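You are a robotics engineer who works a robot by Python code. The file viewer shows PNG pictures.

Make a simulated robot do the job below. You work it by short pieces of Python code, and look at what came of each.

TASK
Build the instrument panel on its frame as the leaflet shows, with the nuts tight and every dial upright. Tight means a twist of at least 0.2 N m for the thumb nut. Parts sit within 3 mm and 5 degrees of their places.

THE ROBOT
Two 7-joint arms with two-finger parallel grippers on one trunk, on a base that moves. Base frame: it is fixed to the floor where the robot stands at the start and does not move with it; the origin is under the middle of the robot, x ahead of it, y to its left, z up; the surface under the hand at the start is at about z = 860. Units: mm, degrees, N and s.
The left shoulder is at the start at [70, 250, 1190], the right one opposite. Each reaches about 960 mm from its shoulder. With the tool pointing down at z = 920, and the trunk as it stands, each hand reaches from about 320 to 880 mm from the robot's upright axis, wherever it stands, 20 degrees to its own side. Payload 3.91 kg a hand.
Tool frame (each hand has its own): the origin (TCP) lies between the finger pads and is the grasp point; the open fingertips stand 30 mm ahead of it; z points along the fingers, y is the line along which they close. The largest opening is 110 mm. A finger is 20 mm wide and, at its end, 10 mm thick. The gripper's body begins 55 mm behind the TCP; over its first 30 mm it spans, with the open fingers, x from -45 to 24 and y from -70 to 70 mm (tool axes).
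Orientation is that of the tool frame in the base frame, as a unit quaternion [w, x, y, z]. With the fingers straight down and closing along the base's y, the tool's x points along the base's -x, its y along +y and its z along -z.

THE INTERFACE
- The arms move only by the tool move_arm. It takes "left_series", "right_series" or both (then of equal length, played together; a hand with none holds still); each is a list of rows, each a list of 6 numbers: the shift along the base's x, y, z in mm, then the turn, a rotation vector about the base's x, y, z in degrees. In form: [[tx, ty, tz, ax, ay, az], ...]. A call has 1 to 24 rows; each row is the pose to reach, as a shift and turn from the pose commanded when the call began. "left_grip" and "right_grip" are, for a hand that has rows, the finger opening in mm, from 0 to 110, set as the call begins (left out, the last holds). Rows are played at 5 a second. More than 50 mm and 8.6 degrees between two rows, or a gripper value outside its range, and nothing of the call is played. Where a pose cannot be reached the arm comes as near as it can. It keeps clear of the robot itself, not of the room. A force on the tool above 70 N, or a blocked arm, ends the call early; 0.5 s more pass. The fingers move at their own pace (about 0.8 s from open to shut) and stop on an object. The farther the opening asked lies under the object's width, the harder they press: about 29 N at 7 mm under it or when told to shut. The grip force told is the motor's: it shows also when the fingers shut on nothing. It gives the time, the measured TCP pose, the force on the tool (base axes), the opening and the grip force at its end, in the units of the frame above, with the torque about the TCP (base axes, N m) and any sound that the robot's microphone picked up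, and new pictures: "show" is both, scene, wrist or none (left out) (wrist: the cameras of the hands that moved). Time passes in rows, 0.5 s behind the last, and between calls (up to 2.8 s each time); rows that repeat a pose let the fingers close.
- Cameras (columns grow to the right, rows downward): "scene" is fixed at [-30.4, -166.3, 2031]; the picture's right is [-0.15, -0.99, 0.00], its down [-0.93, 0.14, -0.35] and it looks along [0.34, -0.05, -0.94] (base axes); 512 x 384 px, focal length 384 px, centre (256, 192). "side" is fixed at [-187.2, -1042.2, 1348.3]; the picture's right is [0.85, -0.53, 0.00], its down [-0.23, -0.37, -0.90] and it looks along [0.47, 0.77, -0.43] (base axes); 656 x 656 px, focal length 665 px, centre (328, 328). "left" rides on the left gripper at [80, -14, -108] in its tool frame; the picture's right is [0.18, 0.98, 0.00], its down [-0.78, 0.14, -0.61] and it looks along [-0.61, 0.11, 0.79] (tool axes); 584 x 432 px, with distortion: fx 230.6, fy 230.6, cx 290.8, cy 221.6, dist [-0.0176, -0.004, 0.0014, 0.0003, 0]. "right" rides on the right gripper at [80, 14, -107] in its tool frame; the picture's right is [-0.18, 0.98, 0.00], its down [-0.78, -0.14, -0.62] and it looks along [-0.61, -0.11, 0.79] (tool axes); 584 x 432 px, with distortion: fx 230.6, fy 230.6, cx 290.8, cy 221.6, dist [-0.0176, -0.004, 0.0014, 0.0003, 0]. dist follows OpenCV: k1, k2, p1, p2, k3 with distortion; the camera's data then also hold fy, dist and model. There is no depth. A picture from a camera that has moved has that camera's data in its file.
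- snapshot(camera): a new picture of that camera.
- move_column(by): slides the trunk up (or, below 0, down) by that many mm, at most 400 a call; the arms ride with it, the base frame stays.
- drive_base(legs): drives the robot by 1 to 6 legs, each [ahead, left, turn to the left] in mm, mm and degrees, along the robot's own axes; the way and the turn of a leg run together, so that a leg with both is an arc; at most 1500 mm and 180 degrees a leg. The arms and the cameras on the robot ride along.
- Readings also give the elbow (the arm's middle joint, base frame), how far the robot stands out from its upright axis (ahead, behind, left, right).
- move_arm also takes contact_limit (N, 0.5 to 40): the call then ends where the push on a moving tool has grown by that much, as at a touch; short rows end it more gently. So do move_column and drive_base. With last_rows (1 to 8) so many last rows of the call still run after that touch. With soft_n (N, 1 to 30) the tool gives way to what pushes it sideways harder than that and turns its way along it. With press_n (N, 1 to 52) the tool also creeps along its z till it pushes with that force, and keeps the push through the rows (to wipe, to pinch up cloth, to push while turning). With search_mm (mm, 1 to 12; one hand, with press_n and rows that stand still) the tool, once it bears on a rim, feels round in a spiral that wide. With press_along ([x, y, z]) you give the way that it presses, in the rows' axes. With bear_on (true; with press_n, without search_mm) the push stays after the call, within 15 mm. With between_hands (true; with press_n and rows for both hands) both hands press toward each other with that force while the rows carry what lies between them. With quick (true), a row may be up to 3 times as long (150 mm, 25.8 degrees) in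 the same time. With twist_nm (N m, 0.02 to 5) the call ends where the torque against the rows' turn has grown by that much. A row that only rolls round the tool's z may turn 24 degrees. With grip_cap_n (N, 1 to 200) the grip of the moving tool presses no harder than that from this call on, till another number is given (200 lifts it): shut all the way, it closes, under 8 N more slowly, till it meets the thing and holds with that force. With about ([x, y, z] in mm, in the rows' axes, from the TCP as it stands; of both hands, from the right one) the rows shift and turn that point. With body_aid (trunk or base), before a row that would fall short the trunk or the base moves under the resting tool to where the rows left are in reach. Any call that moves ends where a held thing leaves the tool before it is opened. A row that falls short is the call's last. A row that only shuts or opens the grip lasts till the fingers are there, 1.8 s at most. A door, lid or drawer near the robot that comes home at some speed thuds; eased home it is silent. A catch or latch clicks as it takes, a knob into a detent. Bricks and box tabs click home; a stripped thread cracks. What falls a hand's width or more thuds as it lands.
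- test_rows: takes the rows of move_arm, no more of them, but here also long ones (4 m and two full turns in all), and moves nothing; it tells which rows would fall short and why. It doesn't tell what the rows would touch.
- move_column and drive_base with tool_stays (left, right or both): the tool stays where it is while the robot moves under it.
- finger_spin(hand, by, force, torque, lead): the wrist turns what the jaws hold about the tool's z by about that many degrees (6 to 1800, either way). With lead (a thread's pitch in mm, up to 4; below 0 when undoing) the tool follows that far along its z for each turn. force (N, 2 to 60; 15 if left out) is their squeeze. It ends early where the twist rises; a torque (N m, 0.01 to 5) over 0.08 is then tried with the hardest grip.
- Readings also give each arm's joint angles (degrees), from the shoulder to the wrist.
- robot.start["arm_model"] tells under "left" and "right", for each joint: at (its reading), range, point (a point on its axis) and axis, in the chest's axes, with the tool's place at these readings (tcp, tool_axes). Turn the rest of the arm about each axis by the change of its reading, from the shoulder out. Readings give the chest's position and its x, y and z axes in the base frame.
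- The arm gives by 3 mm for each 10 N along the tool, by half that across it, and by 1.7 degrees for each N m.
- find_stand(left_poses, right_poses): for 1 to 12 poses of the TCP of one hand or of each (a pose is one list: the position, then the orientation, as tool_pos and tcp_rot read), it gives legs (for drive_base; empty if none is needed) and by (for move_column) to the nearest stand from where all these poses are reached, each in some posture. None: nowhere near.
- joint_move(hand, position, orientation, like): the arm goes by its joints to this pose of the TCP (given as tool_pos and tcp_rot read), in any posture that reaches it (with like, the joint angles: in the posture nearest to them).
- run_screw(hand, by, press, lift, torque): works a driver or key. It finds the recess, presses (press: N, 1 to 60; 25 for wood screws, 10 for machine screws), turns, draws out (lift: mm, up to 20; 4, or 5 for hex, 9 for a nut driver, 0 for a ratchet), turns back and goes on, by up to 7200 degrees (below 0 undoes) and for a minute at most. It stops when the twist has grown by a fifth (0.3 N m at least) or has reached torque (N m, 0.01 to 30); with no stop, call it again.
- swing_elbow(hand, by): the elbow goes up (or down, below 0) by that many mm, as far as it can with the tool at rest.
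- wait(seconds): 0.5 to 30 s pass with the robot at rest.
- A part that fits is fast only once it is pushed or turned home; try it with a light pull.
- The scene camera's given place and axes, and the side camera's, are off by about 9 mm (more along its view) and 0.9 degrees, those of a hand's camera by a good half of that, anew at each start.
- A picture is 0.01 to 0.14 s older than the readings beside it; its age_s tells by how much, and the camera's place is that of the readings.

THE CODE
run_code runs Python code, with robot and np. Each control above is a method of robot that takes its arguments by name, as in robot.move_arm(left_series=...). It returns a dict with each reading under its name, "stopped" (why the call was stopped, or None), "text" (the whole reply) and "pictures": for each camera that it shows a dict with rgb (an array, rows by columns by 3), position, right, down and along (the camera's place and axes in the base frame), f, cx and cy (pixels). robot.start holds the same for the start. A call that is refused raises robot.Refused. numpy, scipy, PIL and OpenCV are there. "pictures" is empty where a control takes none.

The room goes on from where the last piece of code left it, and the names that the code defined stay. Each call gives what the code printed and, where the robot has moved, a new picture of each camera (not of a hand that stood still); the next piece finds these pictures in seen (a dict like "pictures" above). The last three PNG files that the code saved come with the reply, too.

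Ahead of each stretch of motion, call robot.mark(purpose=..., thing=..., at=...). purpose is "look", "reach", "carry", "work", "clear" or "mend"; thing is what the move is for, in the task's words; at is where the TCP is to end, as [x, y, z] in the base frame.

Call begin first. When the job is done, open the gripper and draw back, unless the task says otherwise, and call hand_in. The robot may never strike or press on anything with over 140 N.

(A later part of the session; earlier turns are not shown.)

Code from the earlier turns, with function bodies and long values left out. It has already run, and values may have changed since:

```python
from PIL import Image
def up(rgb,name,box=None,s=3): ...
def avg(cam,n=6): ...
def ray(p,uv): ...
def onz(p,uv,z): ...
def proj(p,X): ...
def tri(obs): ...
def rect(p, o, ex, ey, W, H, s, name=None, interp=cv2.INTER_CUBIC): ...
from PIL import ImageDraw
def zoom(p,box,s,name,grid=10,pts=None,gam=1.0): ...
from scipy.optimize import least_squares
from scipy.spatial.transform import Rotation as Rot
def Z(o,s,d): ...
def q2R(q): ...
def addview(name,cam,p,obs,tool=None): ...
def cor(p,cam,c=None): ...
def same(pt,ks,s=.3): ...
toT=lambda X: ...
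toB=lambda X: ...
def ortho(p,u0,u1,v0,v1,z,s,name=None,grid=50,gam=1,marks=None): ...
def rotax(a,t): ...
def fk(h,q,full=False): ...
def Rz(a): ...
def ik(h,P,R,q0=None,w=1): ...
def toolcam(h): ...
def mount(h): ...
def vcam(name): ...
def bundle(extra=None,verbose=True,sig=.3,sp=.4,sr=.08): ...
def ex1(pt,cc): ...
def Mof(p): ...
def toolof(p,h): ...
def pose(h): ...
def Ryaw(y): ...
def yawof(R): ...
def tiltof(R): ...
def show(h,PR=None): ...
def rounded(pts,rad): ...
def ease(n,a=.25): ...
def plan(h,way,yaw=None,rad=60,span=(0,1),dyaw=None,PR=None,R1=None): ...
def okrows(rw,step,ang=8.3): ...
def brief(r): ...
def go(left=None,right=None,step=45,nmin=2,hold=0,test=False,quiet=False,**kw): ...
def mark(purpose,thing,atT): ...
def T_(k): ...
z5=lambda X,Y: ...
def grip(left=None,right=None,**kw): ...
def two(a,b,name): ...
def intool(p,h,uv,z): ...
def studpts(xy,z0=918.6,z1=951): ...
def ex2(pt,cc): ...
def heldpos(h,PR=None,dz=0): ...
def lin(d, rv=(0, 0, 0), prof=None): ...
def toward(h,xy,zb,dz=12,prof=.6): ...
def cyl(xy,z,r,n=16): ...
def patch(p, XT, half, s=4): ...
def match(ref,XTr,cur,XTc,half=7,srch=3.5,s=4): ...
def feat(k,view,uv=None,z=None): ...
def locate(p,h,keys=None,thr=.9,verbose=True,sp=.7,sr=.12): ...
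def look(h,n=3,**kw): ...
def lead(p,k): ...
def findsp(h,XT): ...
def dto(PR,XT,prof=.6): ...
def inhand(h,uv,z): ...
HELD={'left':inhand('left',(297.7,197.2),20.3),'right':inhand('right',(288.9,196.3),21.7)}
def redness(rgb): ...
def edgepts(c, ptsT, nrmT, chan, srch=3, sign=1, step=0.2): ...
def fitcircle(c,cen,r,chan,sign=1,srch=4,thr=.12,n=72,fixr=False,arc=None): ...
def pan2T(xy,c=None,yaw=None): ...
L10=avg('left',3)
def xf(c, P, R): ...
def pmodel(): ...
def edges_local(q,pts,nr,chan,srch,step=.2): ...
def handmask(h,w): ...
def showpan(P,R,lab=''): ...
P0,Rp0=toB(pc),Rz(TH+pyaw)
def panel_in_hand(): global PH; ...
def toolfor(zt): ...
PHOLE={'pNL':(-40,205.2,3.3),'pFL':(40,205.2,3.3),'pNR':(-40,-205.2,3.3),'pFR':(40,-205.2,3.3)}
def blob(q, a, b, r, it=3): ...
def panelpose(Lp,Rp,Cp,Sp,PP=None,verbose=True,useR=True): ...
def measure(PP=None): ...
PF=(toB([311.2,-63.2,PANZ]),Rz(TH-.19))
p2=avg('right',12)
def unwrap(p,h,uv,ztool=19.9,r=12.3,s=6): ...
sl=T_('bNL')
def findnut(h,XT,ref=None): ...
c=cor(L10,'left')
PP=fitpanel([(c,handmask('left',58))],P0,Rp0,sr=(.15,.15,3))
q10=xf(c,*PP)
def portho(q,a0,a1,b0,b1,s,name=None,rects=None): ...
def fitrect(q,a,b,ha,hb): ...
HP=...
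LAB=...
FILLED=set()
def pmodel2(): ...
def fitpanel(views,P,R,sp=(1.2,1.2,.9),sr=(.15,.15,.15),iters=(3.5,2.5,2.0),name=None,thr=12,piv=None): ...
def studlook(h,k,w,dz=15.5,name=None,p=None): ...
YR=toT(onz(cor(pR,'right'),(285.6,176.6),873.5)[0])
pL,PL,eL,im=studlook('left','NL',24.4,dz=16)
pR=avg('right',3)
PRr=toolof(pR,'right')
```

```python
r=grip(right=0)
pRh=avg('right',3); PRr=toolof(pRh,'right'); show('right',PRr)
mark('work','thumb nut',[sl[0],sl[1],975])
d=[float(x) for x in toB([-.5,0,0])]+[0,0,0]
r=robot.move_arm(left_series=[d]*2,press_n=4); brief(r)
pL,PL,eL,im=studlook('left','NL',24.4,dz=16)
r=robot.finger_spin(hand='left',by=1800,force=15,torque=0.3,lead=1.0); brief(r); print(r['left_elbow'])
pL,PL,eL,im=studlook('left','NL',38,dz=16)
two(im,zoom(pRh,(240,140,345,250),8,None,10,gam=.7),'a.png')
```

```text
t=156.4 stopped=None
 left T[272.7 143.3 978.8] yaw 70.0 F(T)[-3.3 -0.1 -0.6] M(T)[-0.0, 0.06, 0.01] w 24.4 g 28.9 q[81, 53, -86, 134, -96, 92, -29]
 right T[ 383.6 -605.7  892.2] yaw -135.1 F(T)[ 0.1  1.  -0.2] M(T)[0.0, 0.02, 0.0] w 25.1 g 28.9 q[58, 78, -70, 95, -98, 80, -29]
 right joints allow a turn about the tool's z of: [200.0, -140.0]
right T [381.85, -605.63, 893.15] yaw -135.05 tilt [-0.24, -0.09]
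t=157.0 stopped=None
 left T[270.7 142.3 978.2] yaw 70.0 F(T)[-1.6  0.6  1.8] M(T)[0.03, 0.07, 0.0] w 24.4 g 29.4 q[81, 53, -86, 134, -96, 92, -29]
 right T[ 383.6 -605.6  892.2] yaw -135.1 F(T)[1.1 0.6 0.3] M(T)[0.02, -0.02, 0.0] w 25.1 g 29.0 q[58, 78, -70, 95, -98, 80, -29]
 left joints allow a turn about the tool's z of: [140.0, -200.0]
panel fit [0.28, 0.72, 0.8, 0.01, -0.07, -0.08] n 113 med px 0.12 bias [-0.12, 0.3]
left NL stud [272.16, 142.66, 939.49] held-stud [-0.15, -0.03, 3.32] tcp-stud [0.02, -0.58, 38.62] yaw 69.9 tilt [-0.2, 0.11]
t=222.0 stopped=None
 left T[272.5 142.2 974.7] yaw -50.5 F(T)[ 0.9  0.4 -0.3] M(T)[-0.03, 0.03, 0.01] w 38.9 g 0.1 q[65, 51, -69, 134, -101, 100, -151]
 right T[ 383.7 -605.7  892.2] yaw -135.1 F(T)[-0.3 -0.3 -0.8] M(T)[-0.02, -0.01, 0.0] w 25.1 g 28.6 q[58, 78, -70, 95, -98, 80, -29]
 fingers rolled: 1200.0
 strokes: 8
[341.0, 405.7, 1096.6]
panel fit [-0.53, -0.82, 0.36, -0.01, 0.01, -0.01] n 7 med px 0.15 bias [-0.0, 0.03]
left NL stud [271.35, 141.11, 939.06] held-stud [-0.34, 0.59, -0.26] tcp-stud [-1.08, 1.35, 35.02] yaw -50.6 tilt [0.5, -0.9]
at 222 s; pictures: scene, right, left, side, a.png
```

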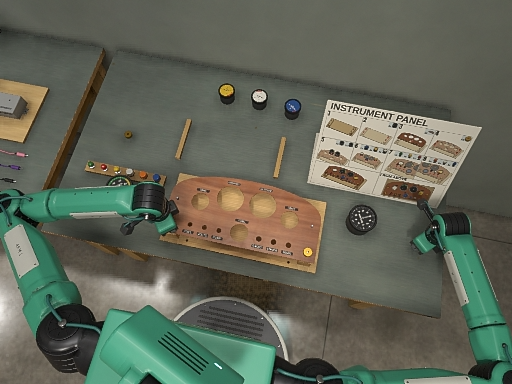

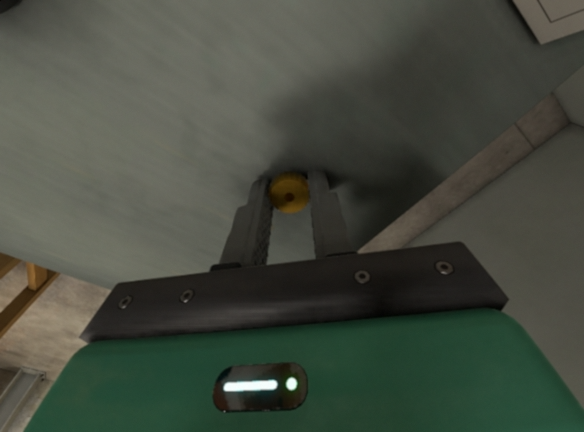

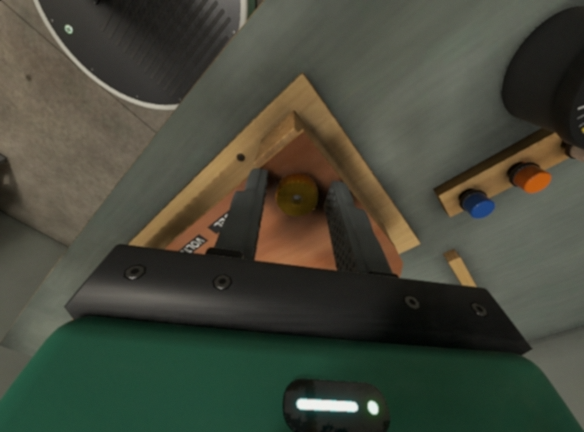

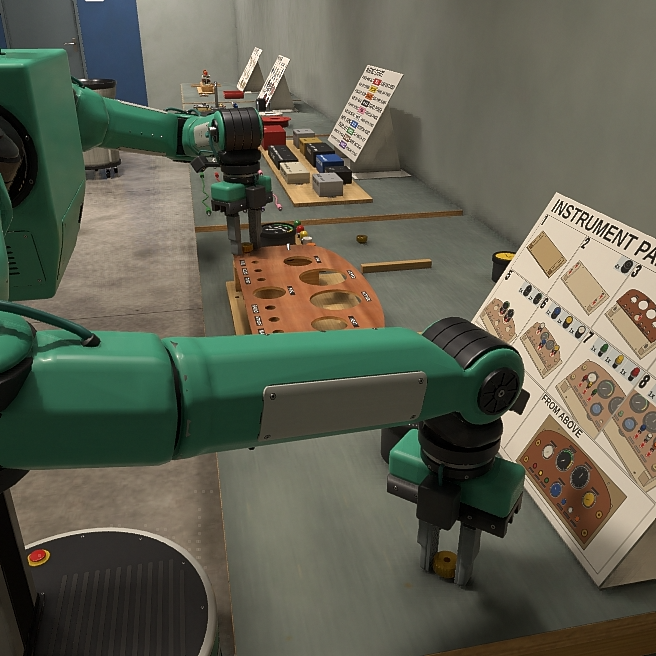

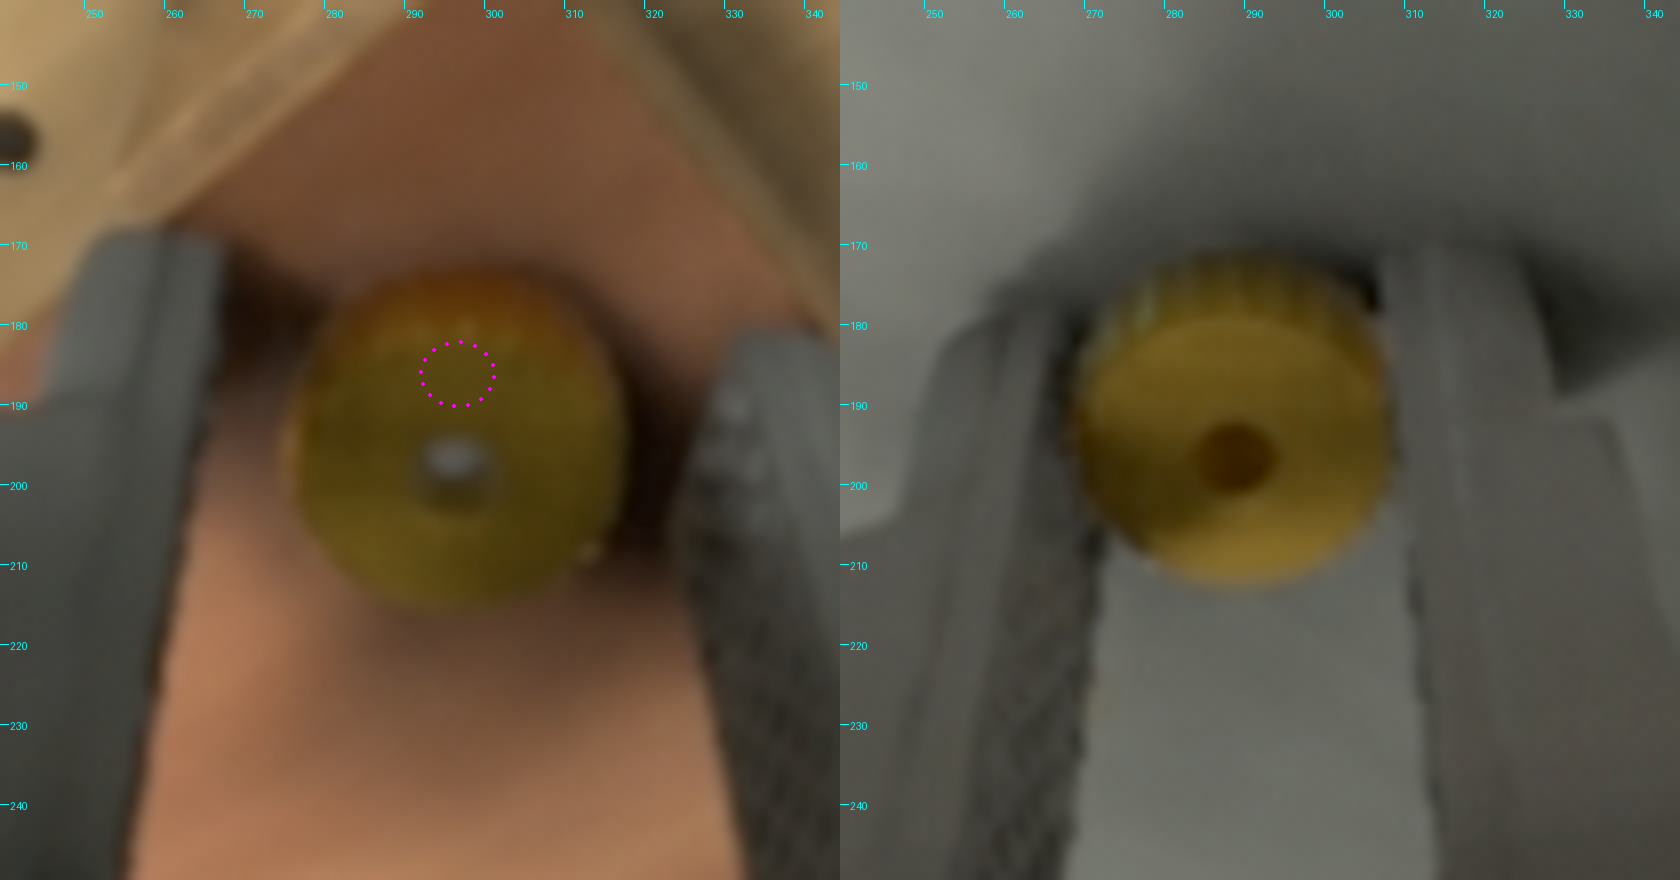

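```python
print(tiltof(q2R(r['left_tcp_rot'])))
HELD['right']=inhand('right',(289.0,196.7),19.6); print(HELD)
r=robot.finger_spin(hand='left',by=720,force=15,torque=0.3,lead=1.0); brief(r); print(r['left_elbow'])
pL,PL,eL,im=studlook('left','NL',38,dz=16,name='a.png')
```

```text
[ 0.5 -1. ]
{'left': array([-0.4,  0.2, 19.3]), 'right': array([-0. , -0.4, 19.6])}
t=254.5 stopped=it turns too hard, or the strokes slip, at about 0.26 N m
 left T[270.9 142.7 975.4] yaw 37.3 F(T)[ 0.9 -0.7  0.4] M(T)[-0.04, 0.01, 0.01] w 39.5 g 0.1 q[60, 49, -63, 135, -102, 105, -64]
 right T[ 383.7 -605.7  892.2] yaw -135.1 F(T)[0.7 0.7 0. ] M(T)[-0.02, -0.01, 0.02] w 25.1 g 29.0 q[58, 78, -70, 95, -98, 80, -29]
 fingers rolled: 261.0
 strokes: 4
 stopped: it turns too hard, or the strokes slip, at about 0.26 N m
[334.3, 399.7, 1071.1]
panel fit [-1.04, 1.04, -0.07, 0.02, -0.02, -0.11] n 160 med px 0.15 bias [-0.12, 0.32]
left NL stud [270.82, 143.0, 938.62] held-stud [-0.92, -0.54, 2.06] tcp-stud [-1.48, -0.82, 37.36] yaw 37.2 tilt [0.55, -0.24]
at 255 s; pictures: scene, left, side, a.png
```

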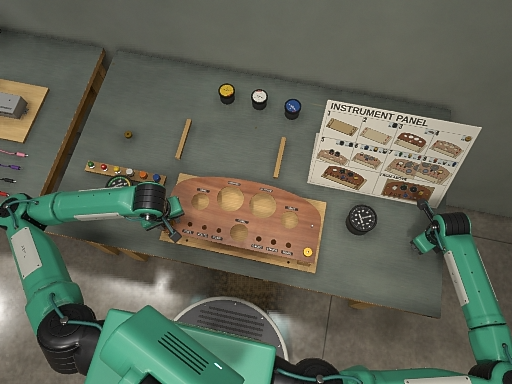

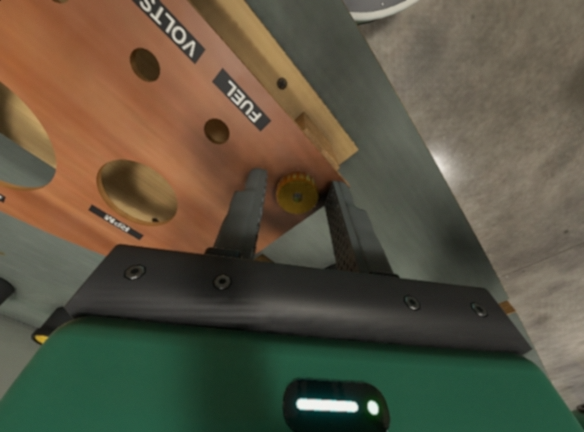

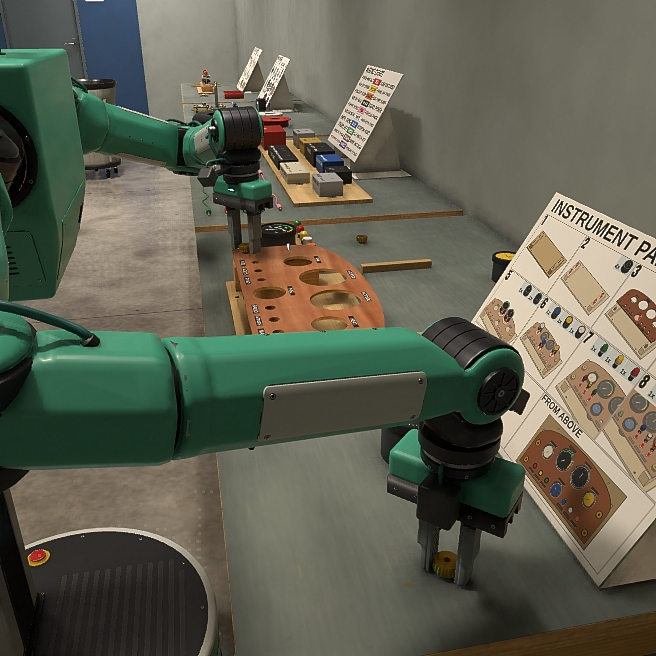

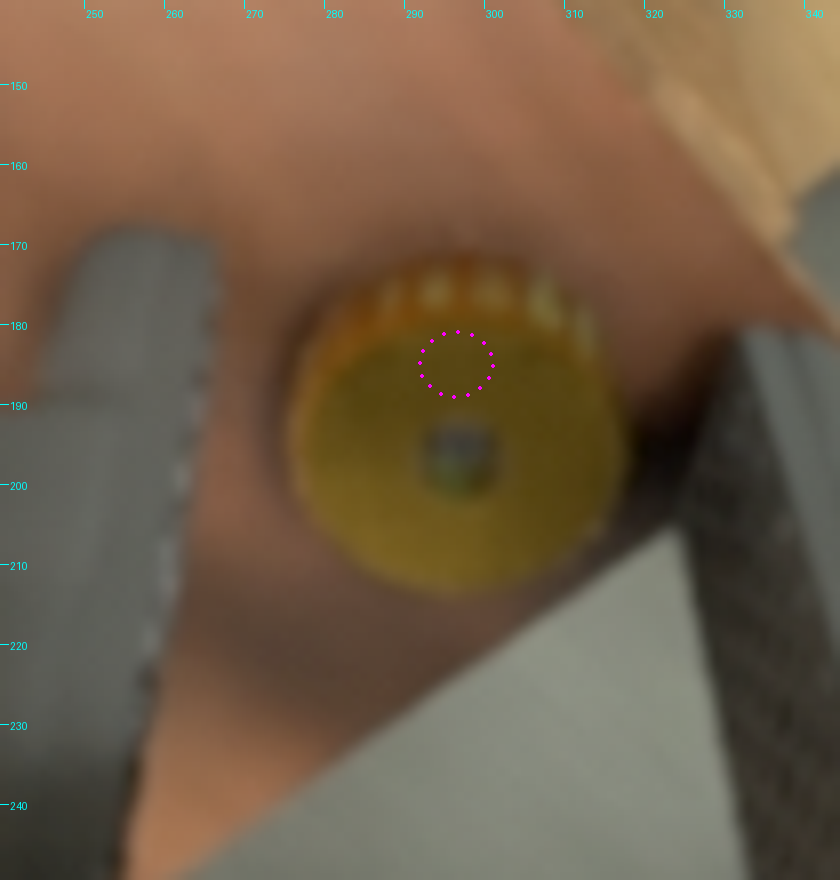

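```python
nB=T_('nuB'); sr=T_('bFR'); t=toT(PL[0]); PRr=pose('right'); tr=toT(PRr[0])
mark('carry','thumb nuts',[sr[0],sr[1],979])
r=go(plan('left',[[t[0],t[1],1030],[nB[0]-15,nB[1]-15,1000],[nB[0],nB[1],920]],yaw=70,rad=[25,70],PR=PL,span=(.05,.95)),
     plan('right',[[tr[0],tr[1]+5,1020],[sr[0]+3,sr[1]-25,1018],[sr[0],sr[1],1001]],yaw=-55,rad=[80,25],PR=PRr,span=(.05,.95)),left_grip=43)
pL,YL,PL=findnut('left',nB)
pR,PRr,eR,im=studlook('right','FR',25,dz=16)
two(zoom(pL,(240,120,345,230),8,None,10,proj(cor(pL,'left'),cyl(YL,873.5,12.3)+[toB(YL)]),gam=.7),im,'a.png')
```

```text
rows 14
t=258.5 stopped=None
 left T[565.1 391.  921.9] yaw 70.0 F(T)[ 0.6 -1.1  0.8] M(T)[0.01, 0.01, 0.0] w 43.3 g 0.0 q[72, 49, -72, 69, -103, 89, -92]
 right T[ 353.1 -267.5  999.8] yaw -55.1 F(T)[-0.   0.1 -0.8] M(T)[0.01, 0.01, -0.02] w 25.1 g 29.0 q[72, 51, -69, 121, -97, 101, -57]
 left joints allow a turn about the tool's z of: [80.0, -270.0]
 right joints allow a turn about the tool's z of: [230.0, -110.0]
left nut (array([561.1, 394.6, 873.5]), 12.3, 72, 0.17938823674249882) tool [564.8 390.9 920.9]
panel fit [-0.36, 0.28, 0.14, 0.01, -0.09, -0.03] n 119 med px 0.20 bias [-0.14, 0.23]
right FR stud [350.24, -268.03, 938.83] held-stud [2.59, 1.31, 25.47] tcp-stud [2.87, 1.27, 61.07] yaw -55.1 tilt [0.02, 0.41]
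at 259 s; pictures: scene, right, left, side, a.png
```

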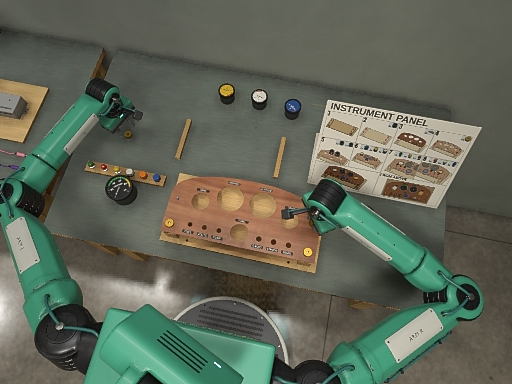

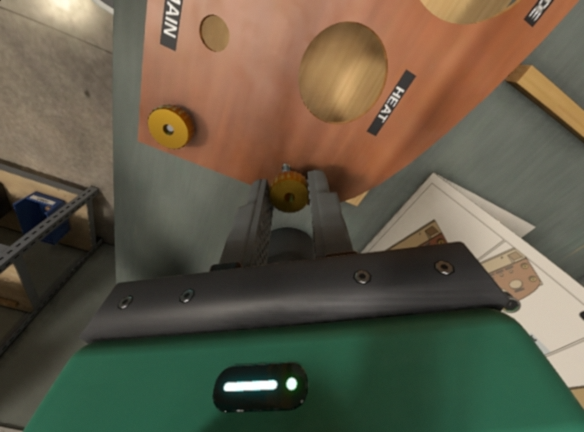

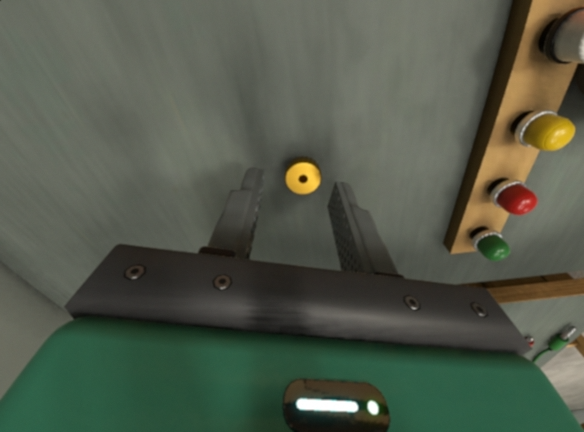

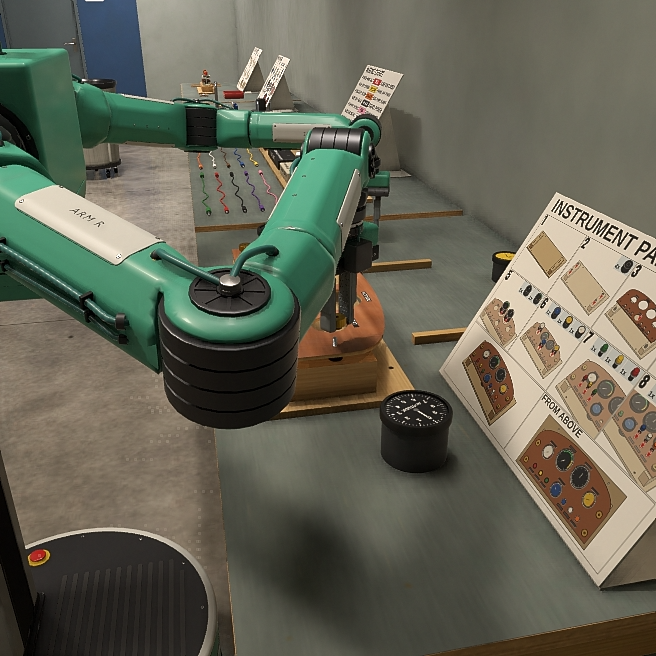

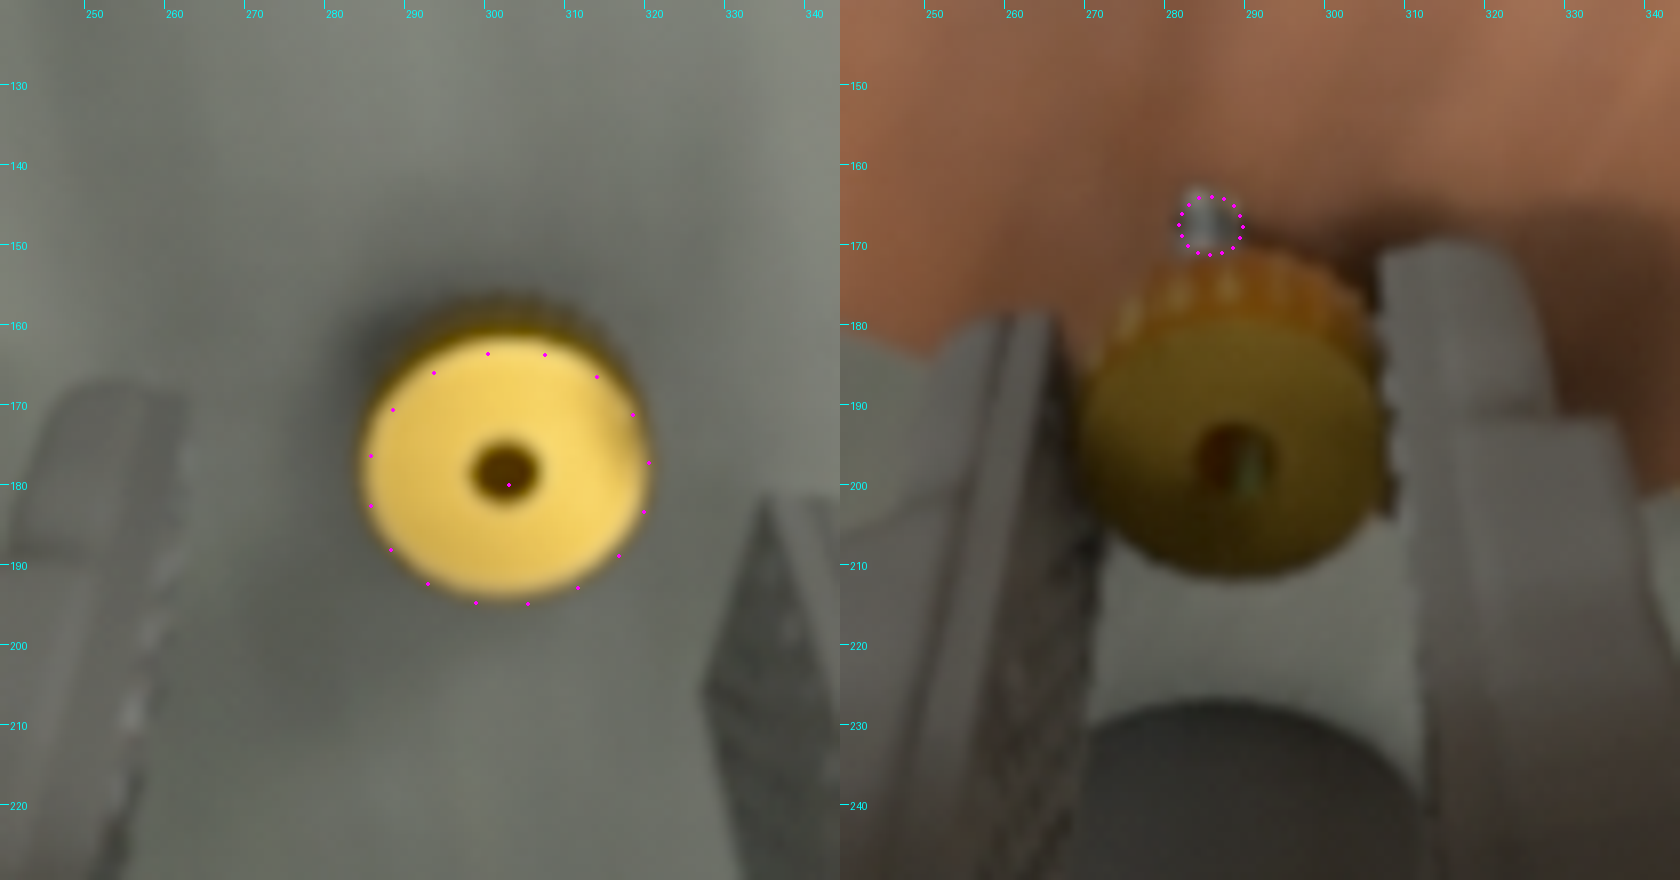

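```python
L_lamps=pL
YL=toT(onz(cor(pL,'left'),(302.6,178.5),873.5)[0]); print(YL)
r=go(dto(PL,[YL[0],YL[1],892.8]),lin([-2.8,-1.1,-20.5],rv=(-.3,0,0),prof=.4),step=4,contact_limit=7)
pR,PRr,eR,im=studlook('right','FR',25,dz=16)
pL=avg('left',3); PL=toolof(pL,'left'); show('left',PL)
two(zoom(pL,(240,140,345,250),8,None,10,proj(cor(pL,'left'),toB(YL)),gam=.7),im,'a.png')
```

```text
[561.2 393.4 873.5]
rows 9
t=260.7 stopped=stopped in row 8 (right hand): the force on the tool changed by as much as was asked; the commanded pose now lies on the row's line, as far along as the tool got
 left T[560.7 394.4 899.2] yaw 70.0 F(T)[ 0.5 -0.4  0.1] M(T)[0.01, 0.01, 0.02] w 43.3 g 0.1 q[70, 49, -72, 69, -103, 87, -92]
 right T[ 349.1 -270.2  987.2] yaw -55.0 F(T)[-0.1 -0.8 -0.5] M(T)[-0.02, -0.02, -0.01] w 25.1 g 28.6 q[70, 51, -70, 122, -98, 100, -57]
 left joints allow a turn about the tool's z of: [80.0, -270.0]
 right joints allow a turn about the tool's z of: [230.0, -110.0]
 stopped in row 8 (right hand): the force on the tool changed by as much as was asked; the commanded pose now lies on the row's line, as far along as the tool got
panel fit [-1.02, 0.95, 0.95, 0.05, -0.07, 0.01] n 109 med px 0.17 bias [-0.14, 0.28]
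right FR stud [349.54, -267.36, 939.65] held-stud [-1.4, -1.02, 12.43] tcp-stud [-1.14, -0.73, 48.03] yaw -55.0 tilt [0.07, -0.11]
left T [560.99, 394.72, 898.34] yaw 69.88 tilt [0.3, 0.12]
at 261 s; pictures: scene, right, left, side, a.png
```

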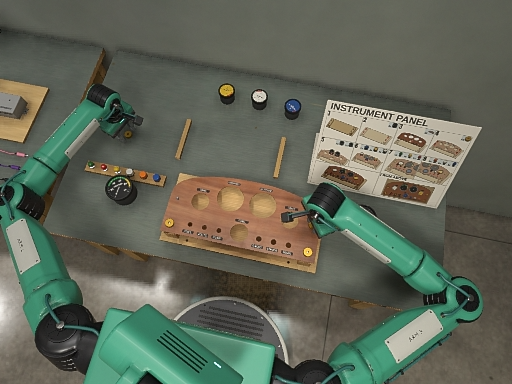

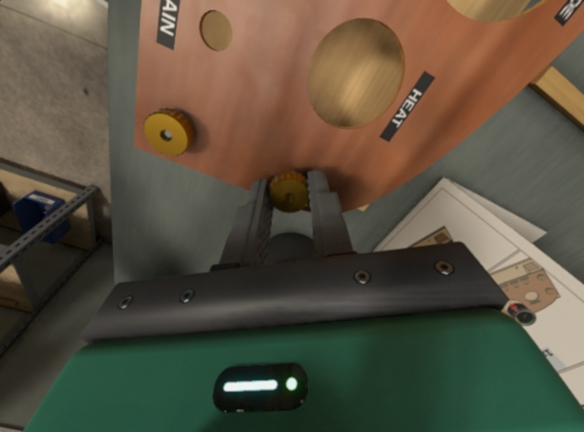

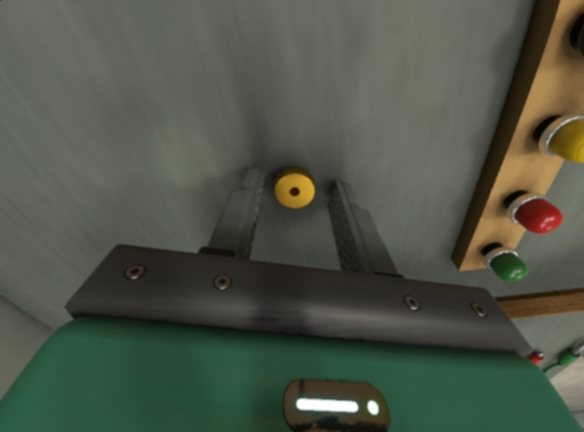

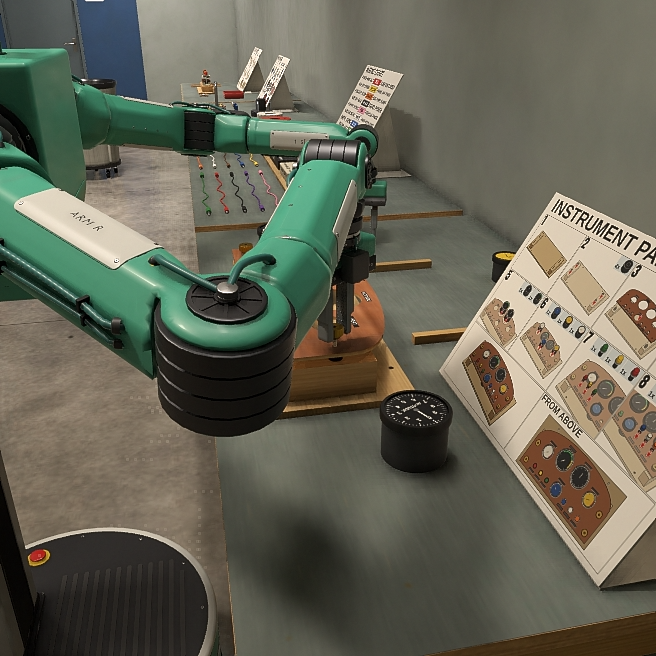

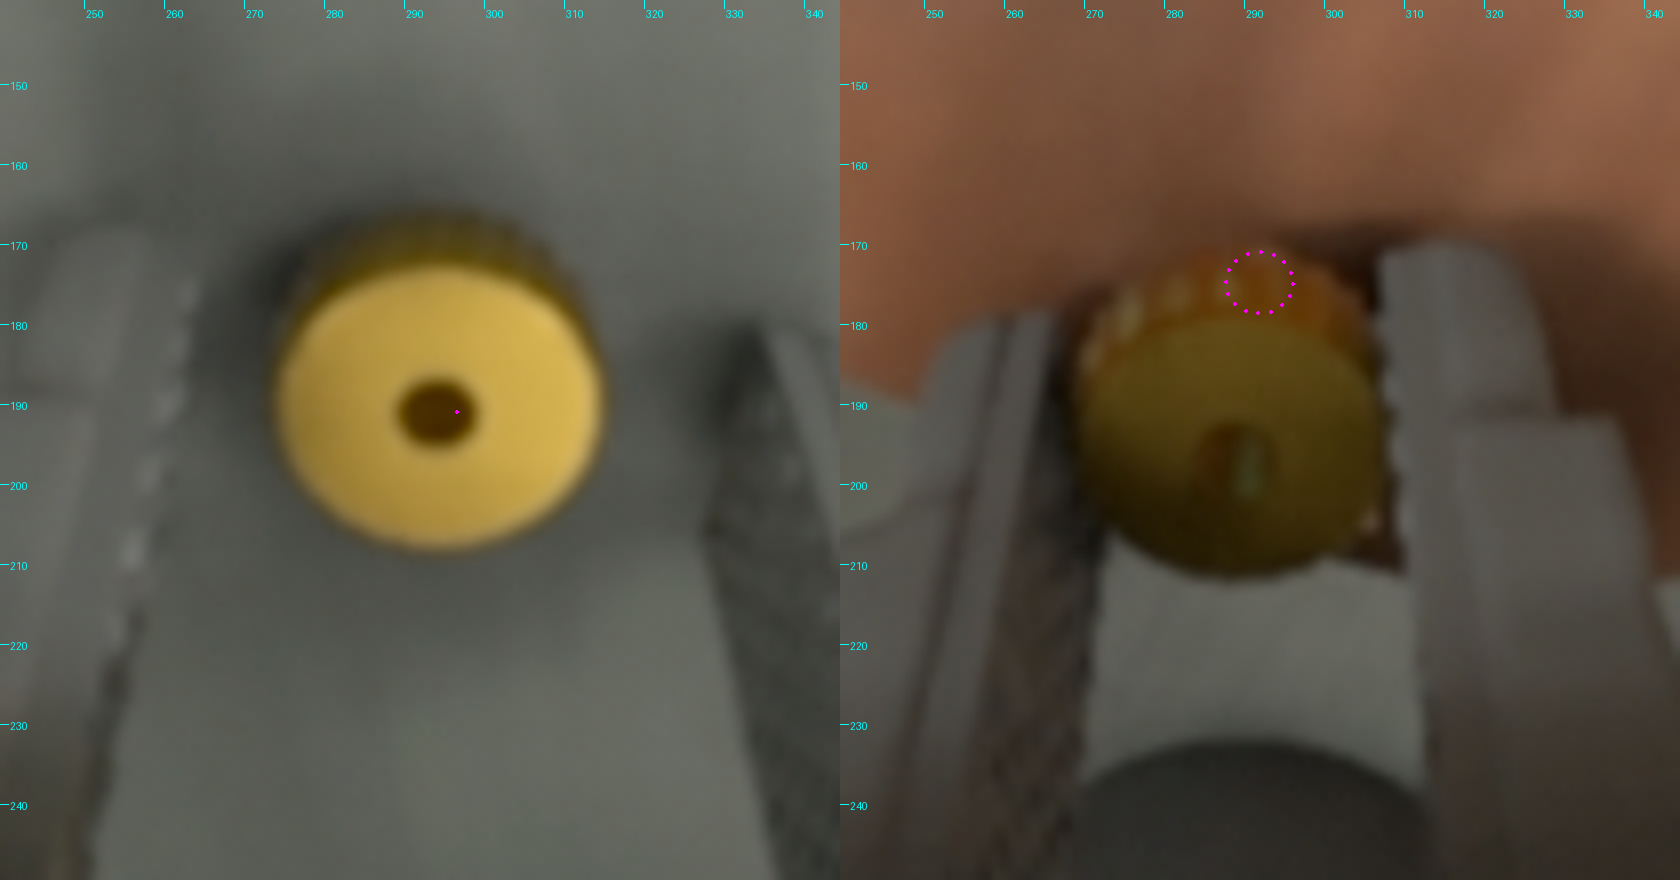

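```python
YL=toT(onz(cor(pL,'left'),(294.2,191.1),873.5)[0]); print(YL)
def seq(dl,dz,k=2):
    # sideways first (k rows, a hair up), then down
    def rows(n):
        m=max(1,n-k); return [[float(x) for x in toB([dl[0],dl[1],.3])]+[0,0,0]]*k+[[float(x) for x in toB([dl[0],dl[1],dz*e])]+[0,0,0] for e in ease(m)]
    return rows
r=go(dto(PL,[YL[0],YL[1],892.8]),seq([1.25,.85],-8.2,1),step=2,nmin=4,contact_limit=7)
pR,PRr,eR,im=studlook('right','FR',25,dz=16)
pL=avg('left',3); PL=toolof(pL,'left'); show('left',PL)
two(zoom(pL,(240,140,345,250),8,None,10,proj(cor(pL,'left'),toB(YL)),gam=.7),im,'a.png')
```

```text
[562.7 393.2 873.5]
rows 7
t=262.3 stopped=None
 left T[562.2 393.5 892.8] yaw 70.0 F(T)[ 0.2  0.4 -0.1] M(T)[0.03, -0.02, -0.01] w 43.3 g 0.0 q[70, 49, -72, 68, -103, 87, -92]
 right T[ 349.9 -270.7  978.9] yaw -55.0 F(T)[0.2 1.4 0.6] M(T)[-0.01, 0.03, 0.02] w 25.1 g 29.1 q[70, 51, -71, 121, -100, 99, -58]
 left joints allow a turn about the tool's z of: [80.0, -270.0]
 right joints allow a turn about the tool's z of: [230.0, -110.0]
panel fit [-1.46, 0.19, 0.67, -0.05, 0.01, 0.06] n 113 med px 0.16 bias [-0.13, 0.22]
right FR stud [349.04, -268.17, 939.35] held-stud [0.11, -0.35, 3.85] tcp-stud [0.45, -0.06, 39.45] yaw -55.0 tilt [-0.06, -0.11]
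left T [562.34, 391.67, 892.43] yaw 69.84 tilt [0.3, 0.11]
at 262 s; pictures: scene, right, left, side, a.png
```

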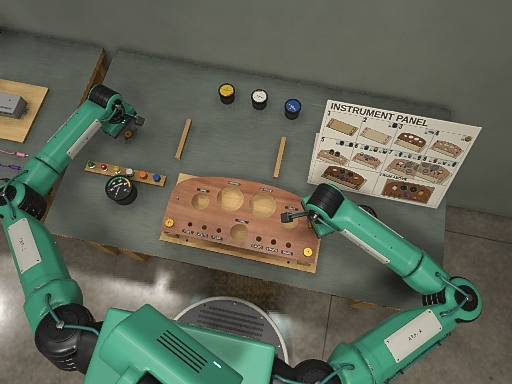

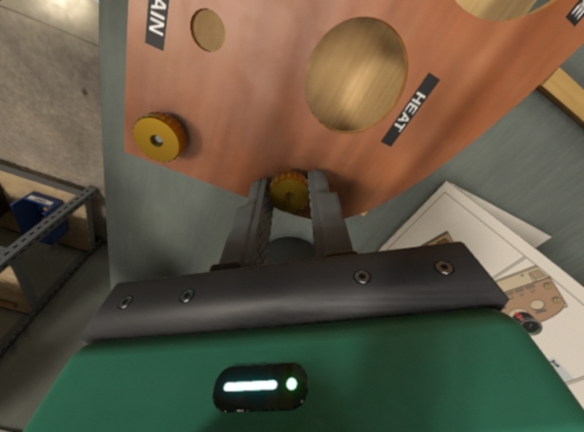

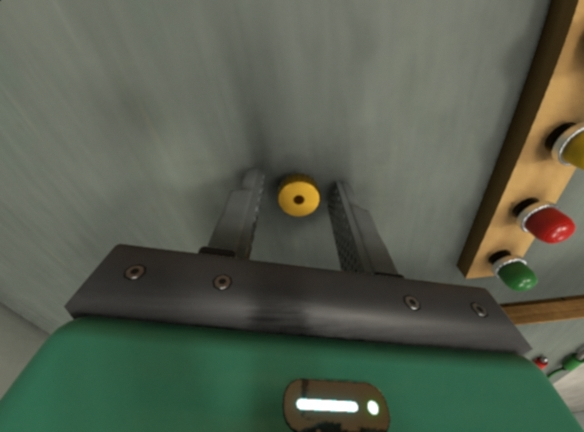

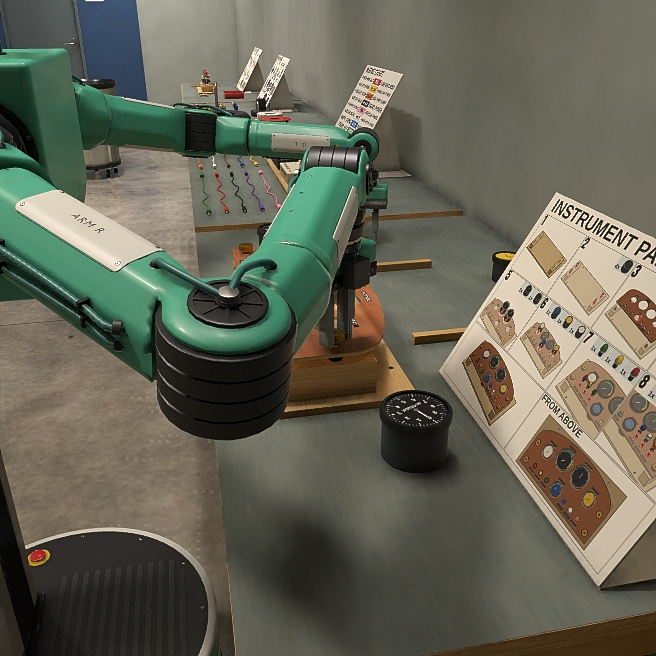

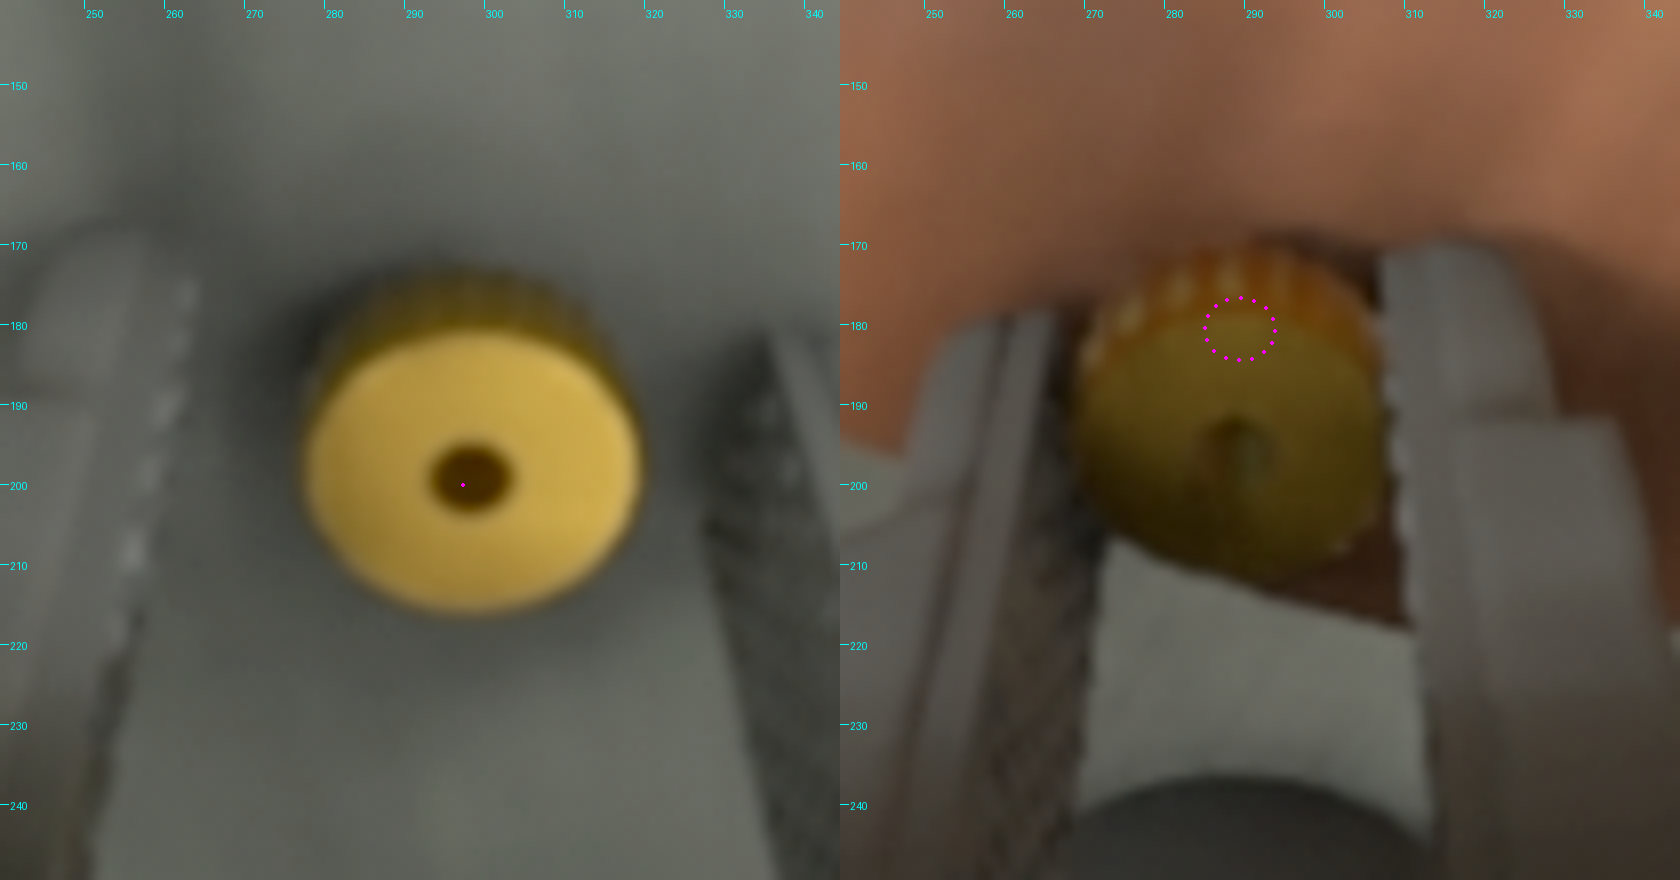

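```python
r=grip(left=0)
pLh=avg('left',3)
mark('work','thumb nut',[sr[0],sr[1],975])
def spin(h):
    r=robot.move_arm(**{h+'_series':[[0.]*6]*2},press_n=4); print(toT(r[h+'_force']),r['stopped'])
    tot=0
    for i in range(2):
        r=robot.finger_spin(hand=h,by=1800 if i==0 else 720,force=15,torque=0.3,lead=1.0); brief(r)
        if r['stopped']: break
    return r
r=spin('right')
pR,PRr,eR,im=studlook('right','FR',38,dz=16)
two(zoom(pLh,(240,140,345,250),8,None,10,gam=.7),im,'a.png')
```

```text
t=263.1 stopped=None
 left T[563.1 392.1 892.9] yaw 70.0 F(T)[-0.2 -1.2  0.9] M(T)[0.01, 0.0, 0.01] w 24.6 g 28.7 q[70, 49, -72, 68, -103, 87, -92]
 right T[ 349.9 -270.7  978.9] yaw -55.0 F(T)[0.4 1.1 0.2] M(T)[-0.02, 0.02, -0.01] w 25.1 g 28.9 q[70, 51, -71, 121, -100, 99, -58]
 left joints allow a turn about the tool's z of: [80.0, -270.0]
[-1.  -0.5  4.6] None
t=329.6 stopped=None
 left T[563.3 392.3 892.9] yaw 70.0 F(T)[-0.4 -0.3  0.7] M(T)[-0.02, 0.03, -0.03] w 24.6 g 28.8 q[70, 49, -72, 68, -103, 87, -92]
 right T[ 348.6 -267.3  975.6] yaw 94.6 F(T)[-0.  -0.9  0.1] M(T)[0.04, 0.0, -0.01] w 38.8 g 0.1 q[53, 45, -50, 122, -107, 112, 150]
 fingers rolled: 1290.0
 strokes: 8
t=361.0 stopped=it turns too hard, or the strokes slip, at about 0.25 N m
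 left T[563.3 392.4 892.9] yaw 70.0 F(T)[0.2 0.6 0.9] M(T)[-0.02, -0.01, 0.01] w 24.6 g 28.5 q[70, 49, -72, 68, -103, 87, -92]
 right T[ 348.7 -266.7  975.8] yaw -100.1 F(T)[0.3 0.4 0.1] M(T)[0.02, 0.02, -0.01] w 38.9 g 0.0 q[62, 49, -62, 122, -103, 104, -14]
 fingers rolled: 183.0
 strokes: 4
 stopped: it turns too hard, or the strokes slip, at about 0.25 N m
panel fit [-0.46, 0.1, 1.08, 0.02, 0.08, 0.02] n 150 med px 0.13 bias [-0.06, 0.26]
right FR stud [350.02, -268.22, 939.78] held-stud [0.68, 1.67, 1.85] tcp-stud [0.76, 1.21, 37.45] yaw -100.0 tilt [0.46, 0.64]
at 361 s; pictures: scene, right, left, side, a.png
```

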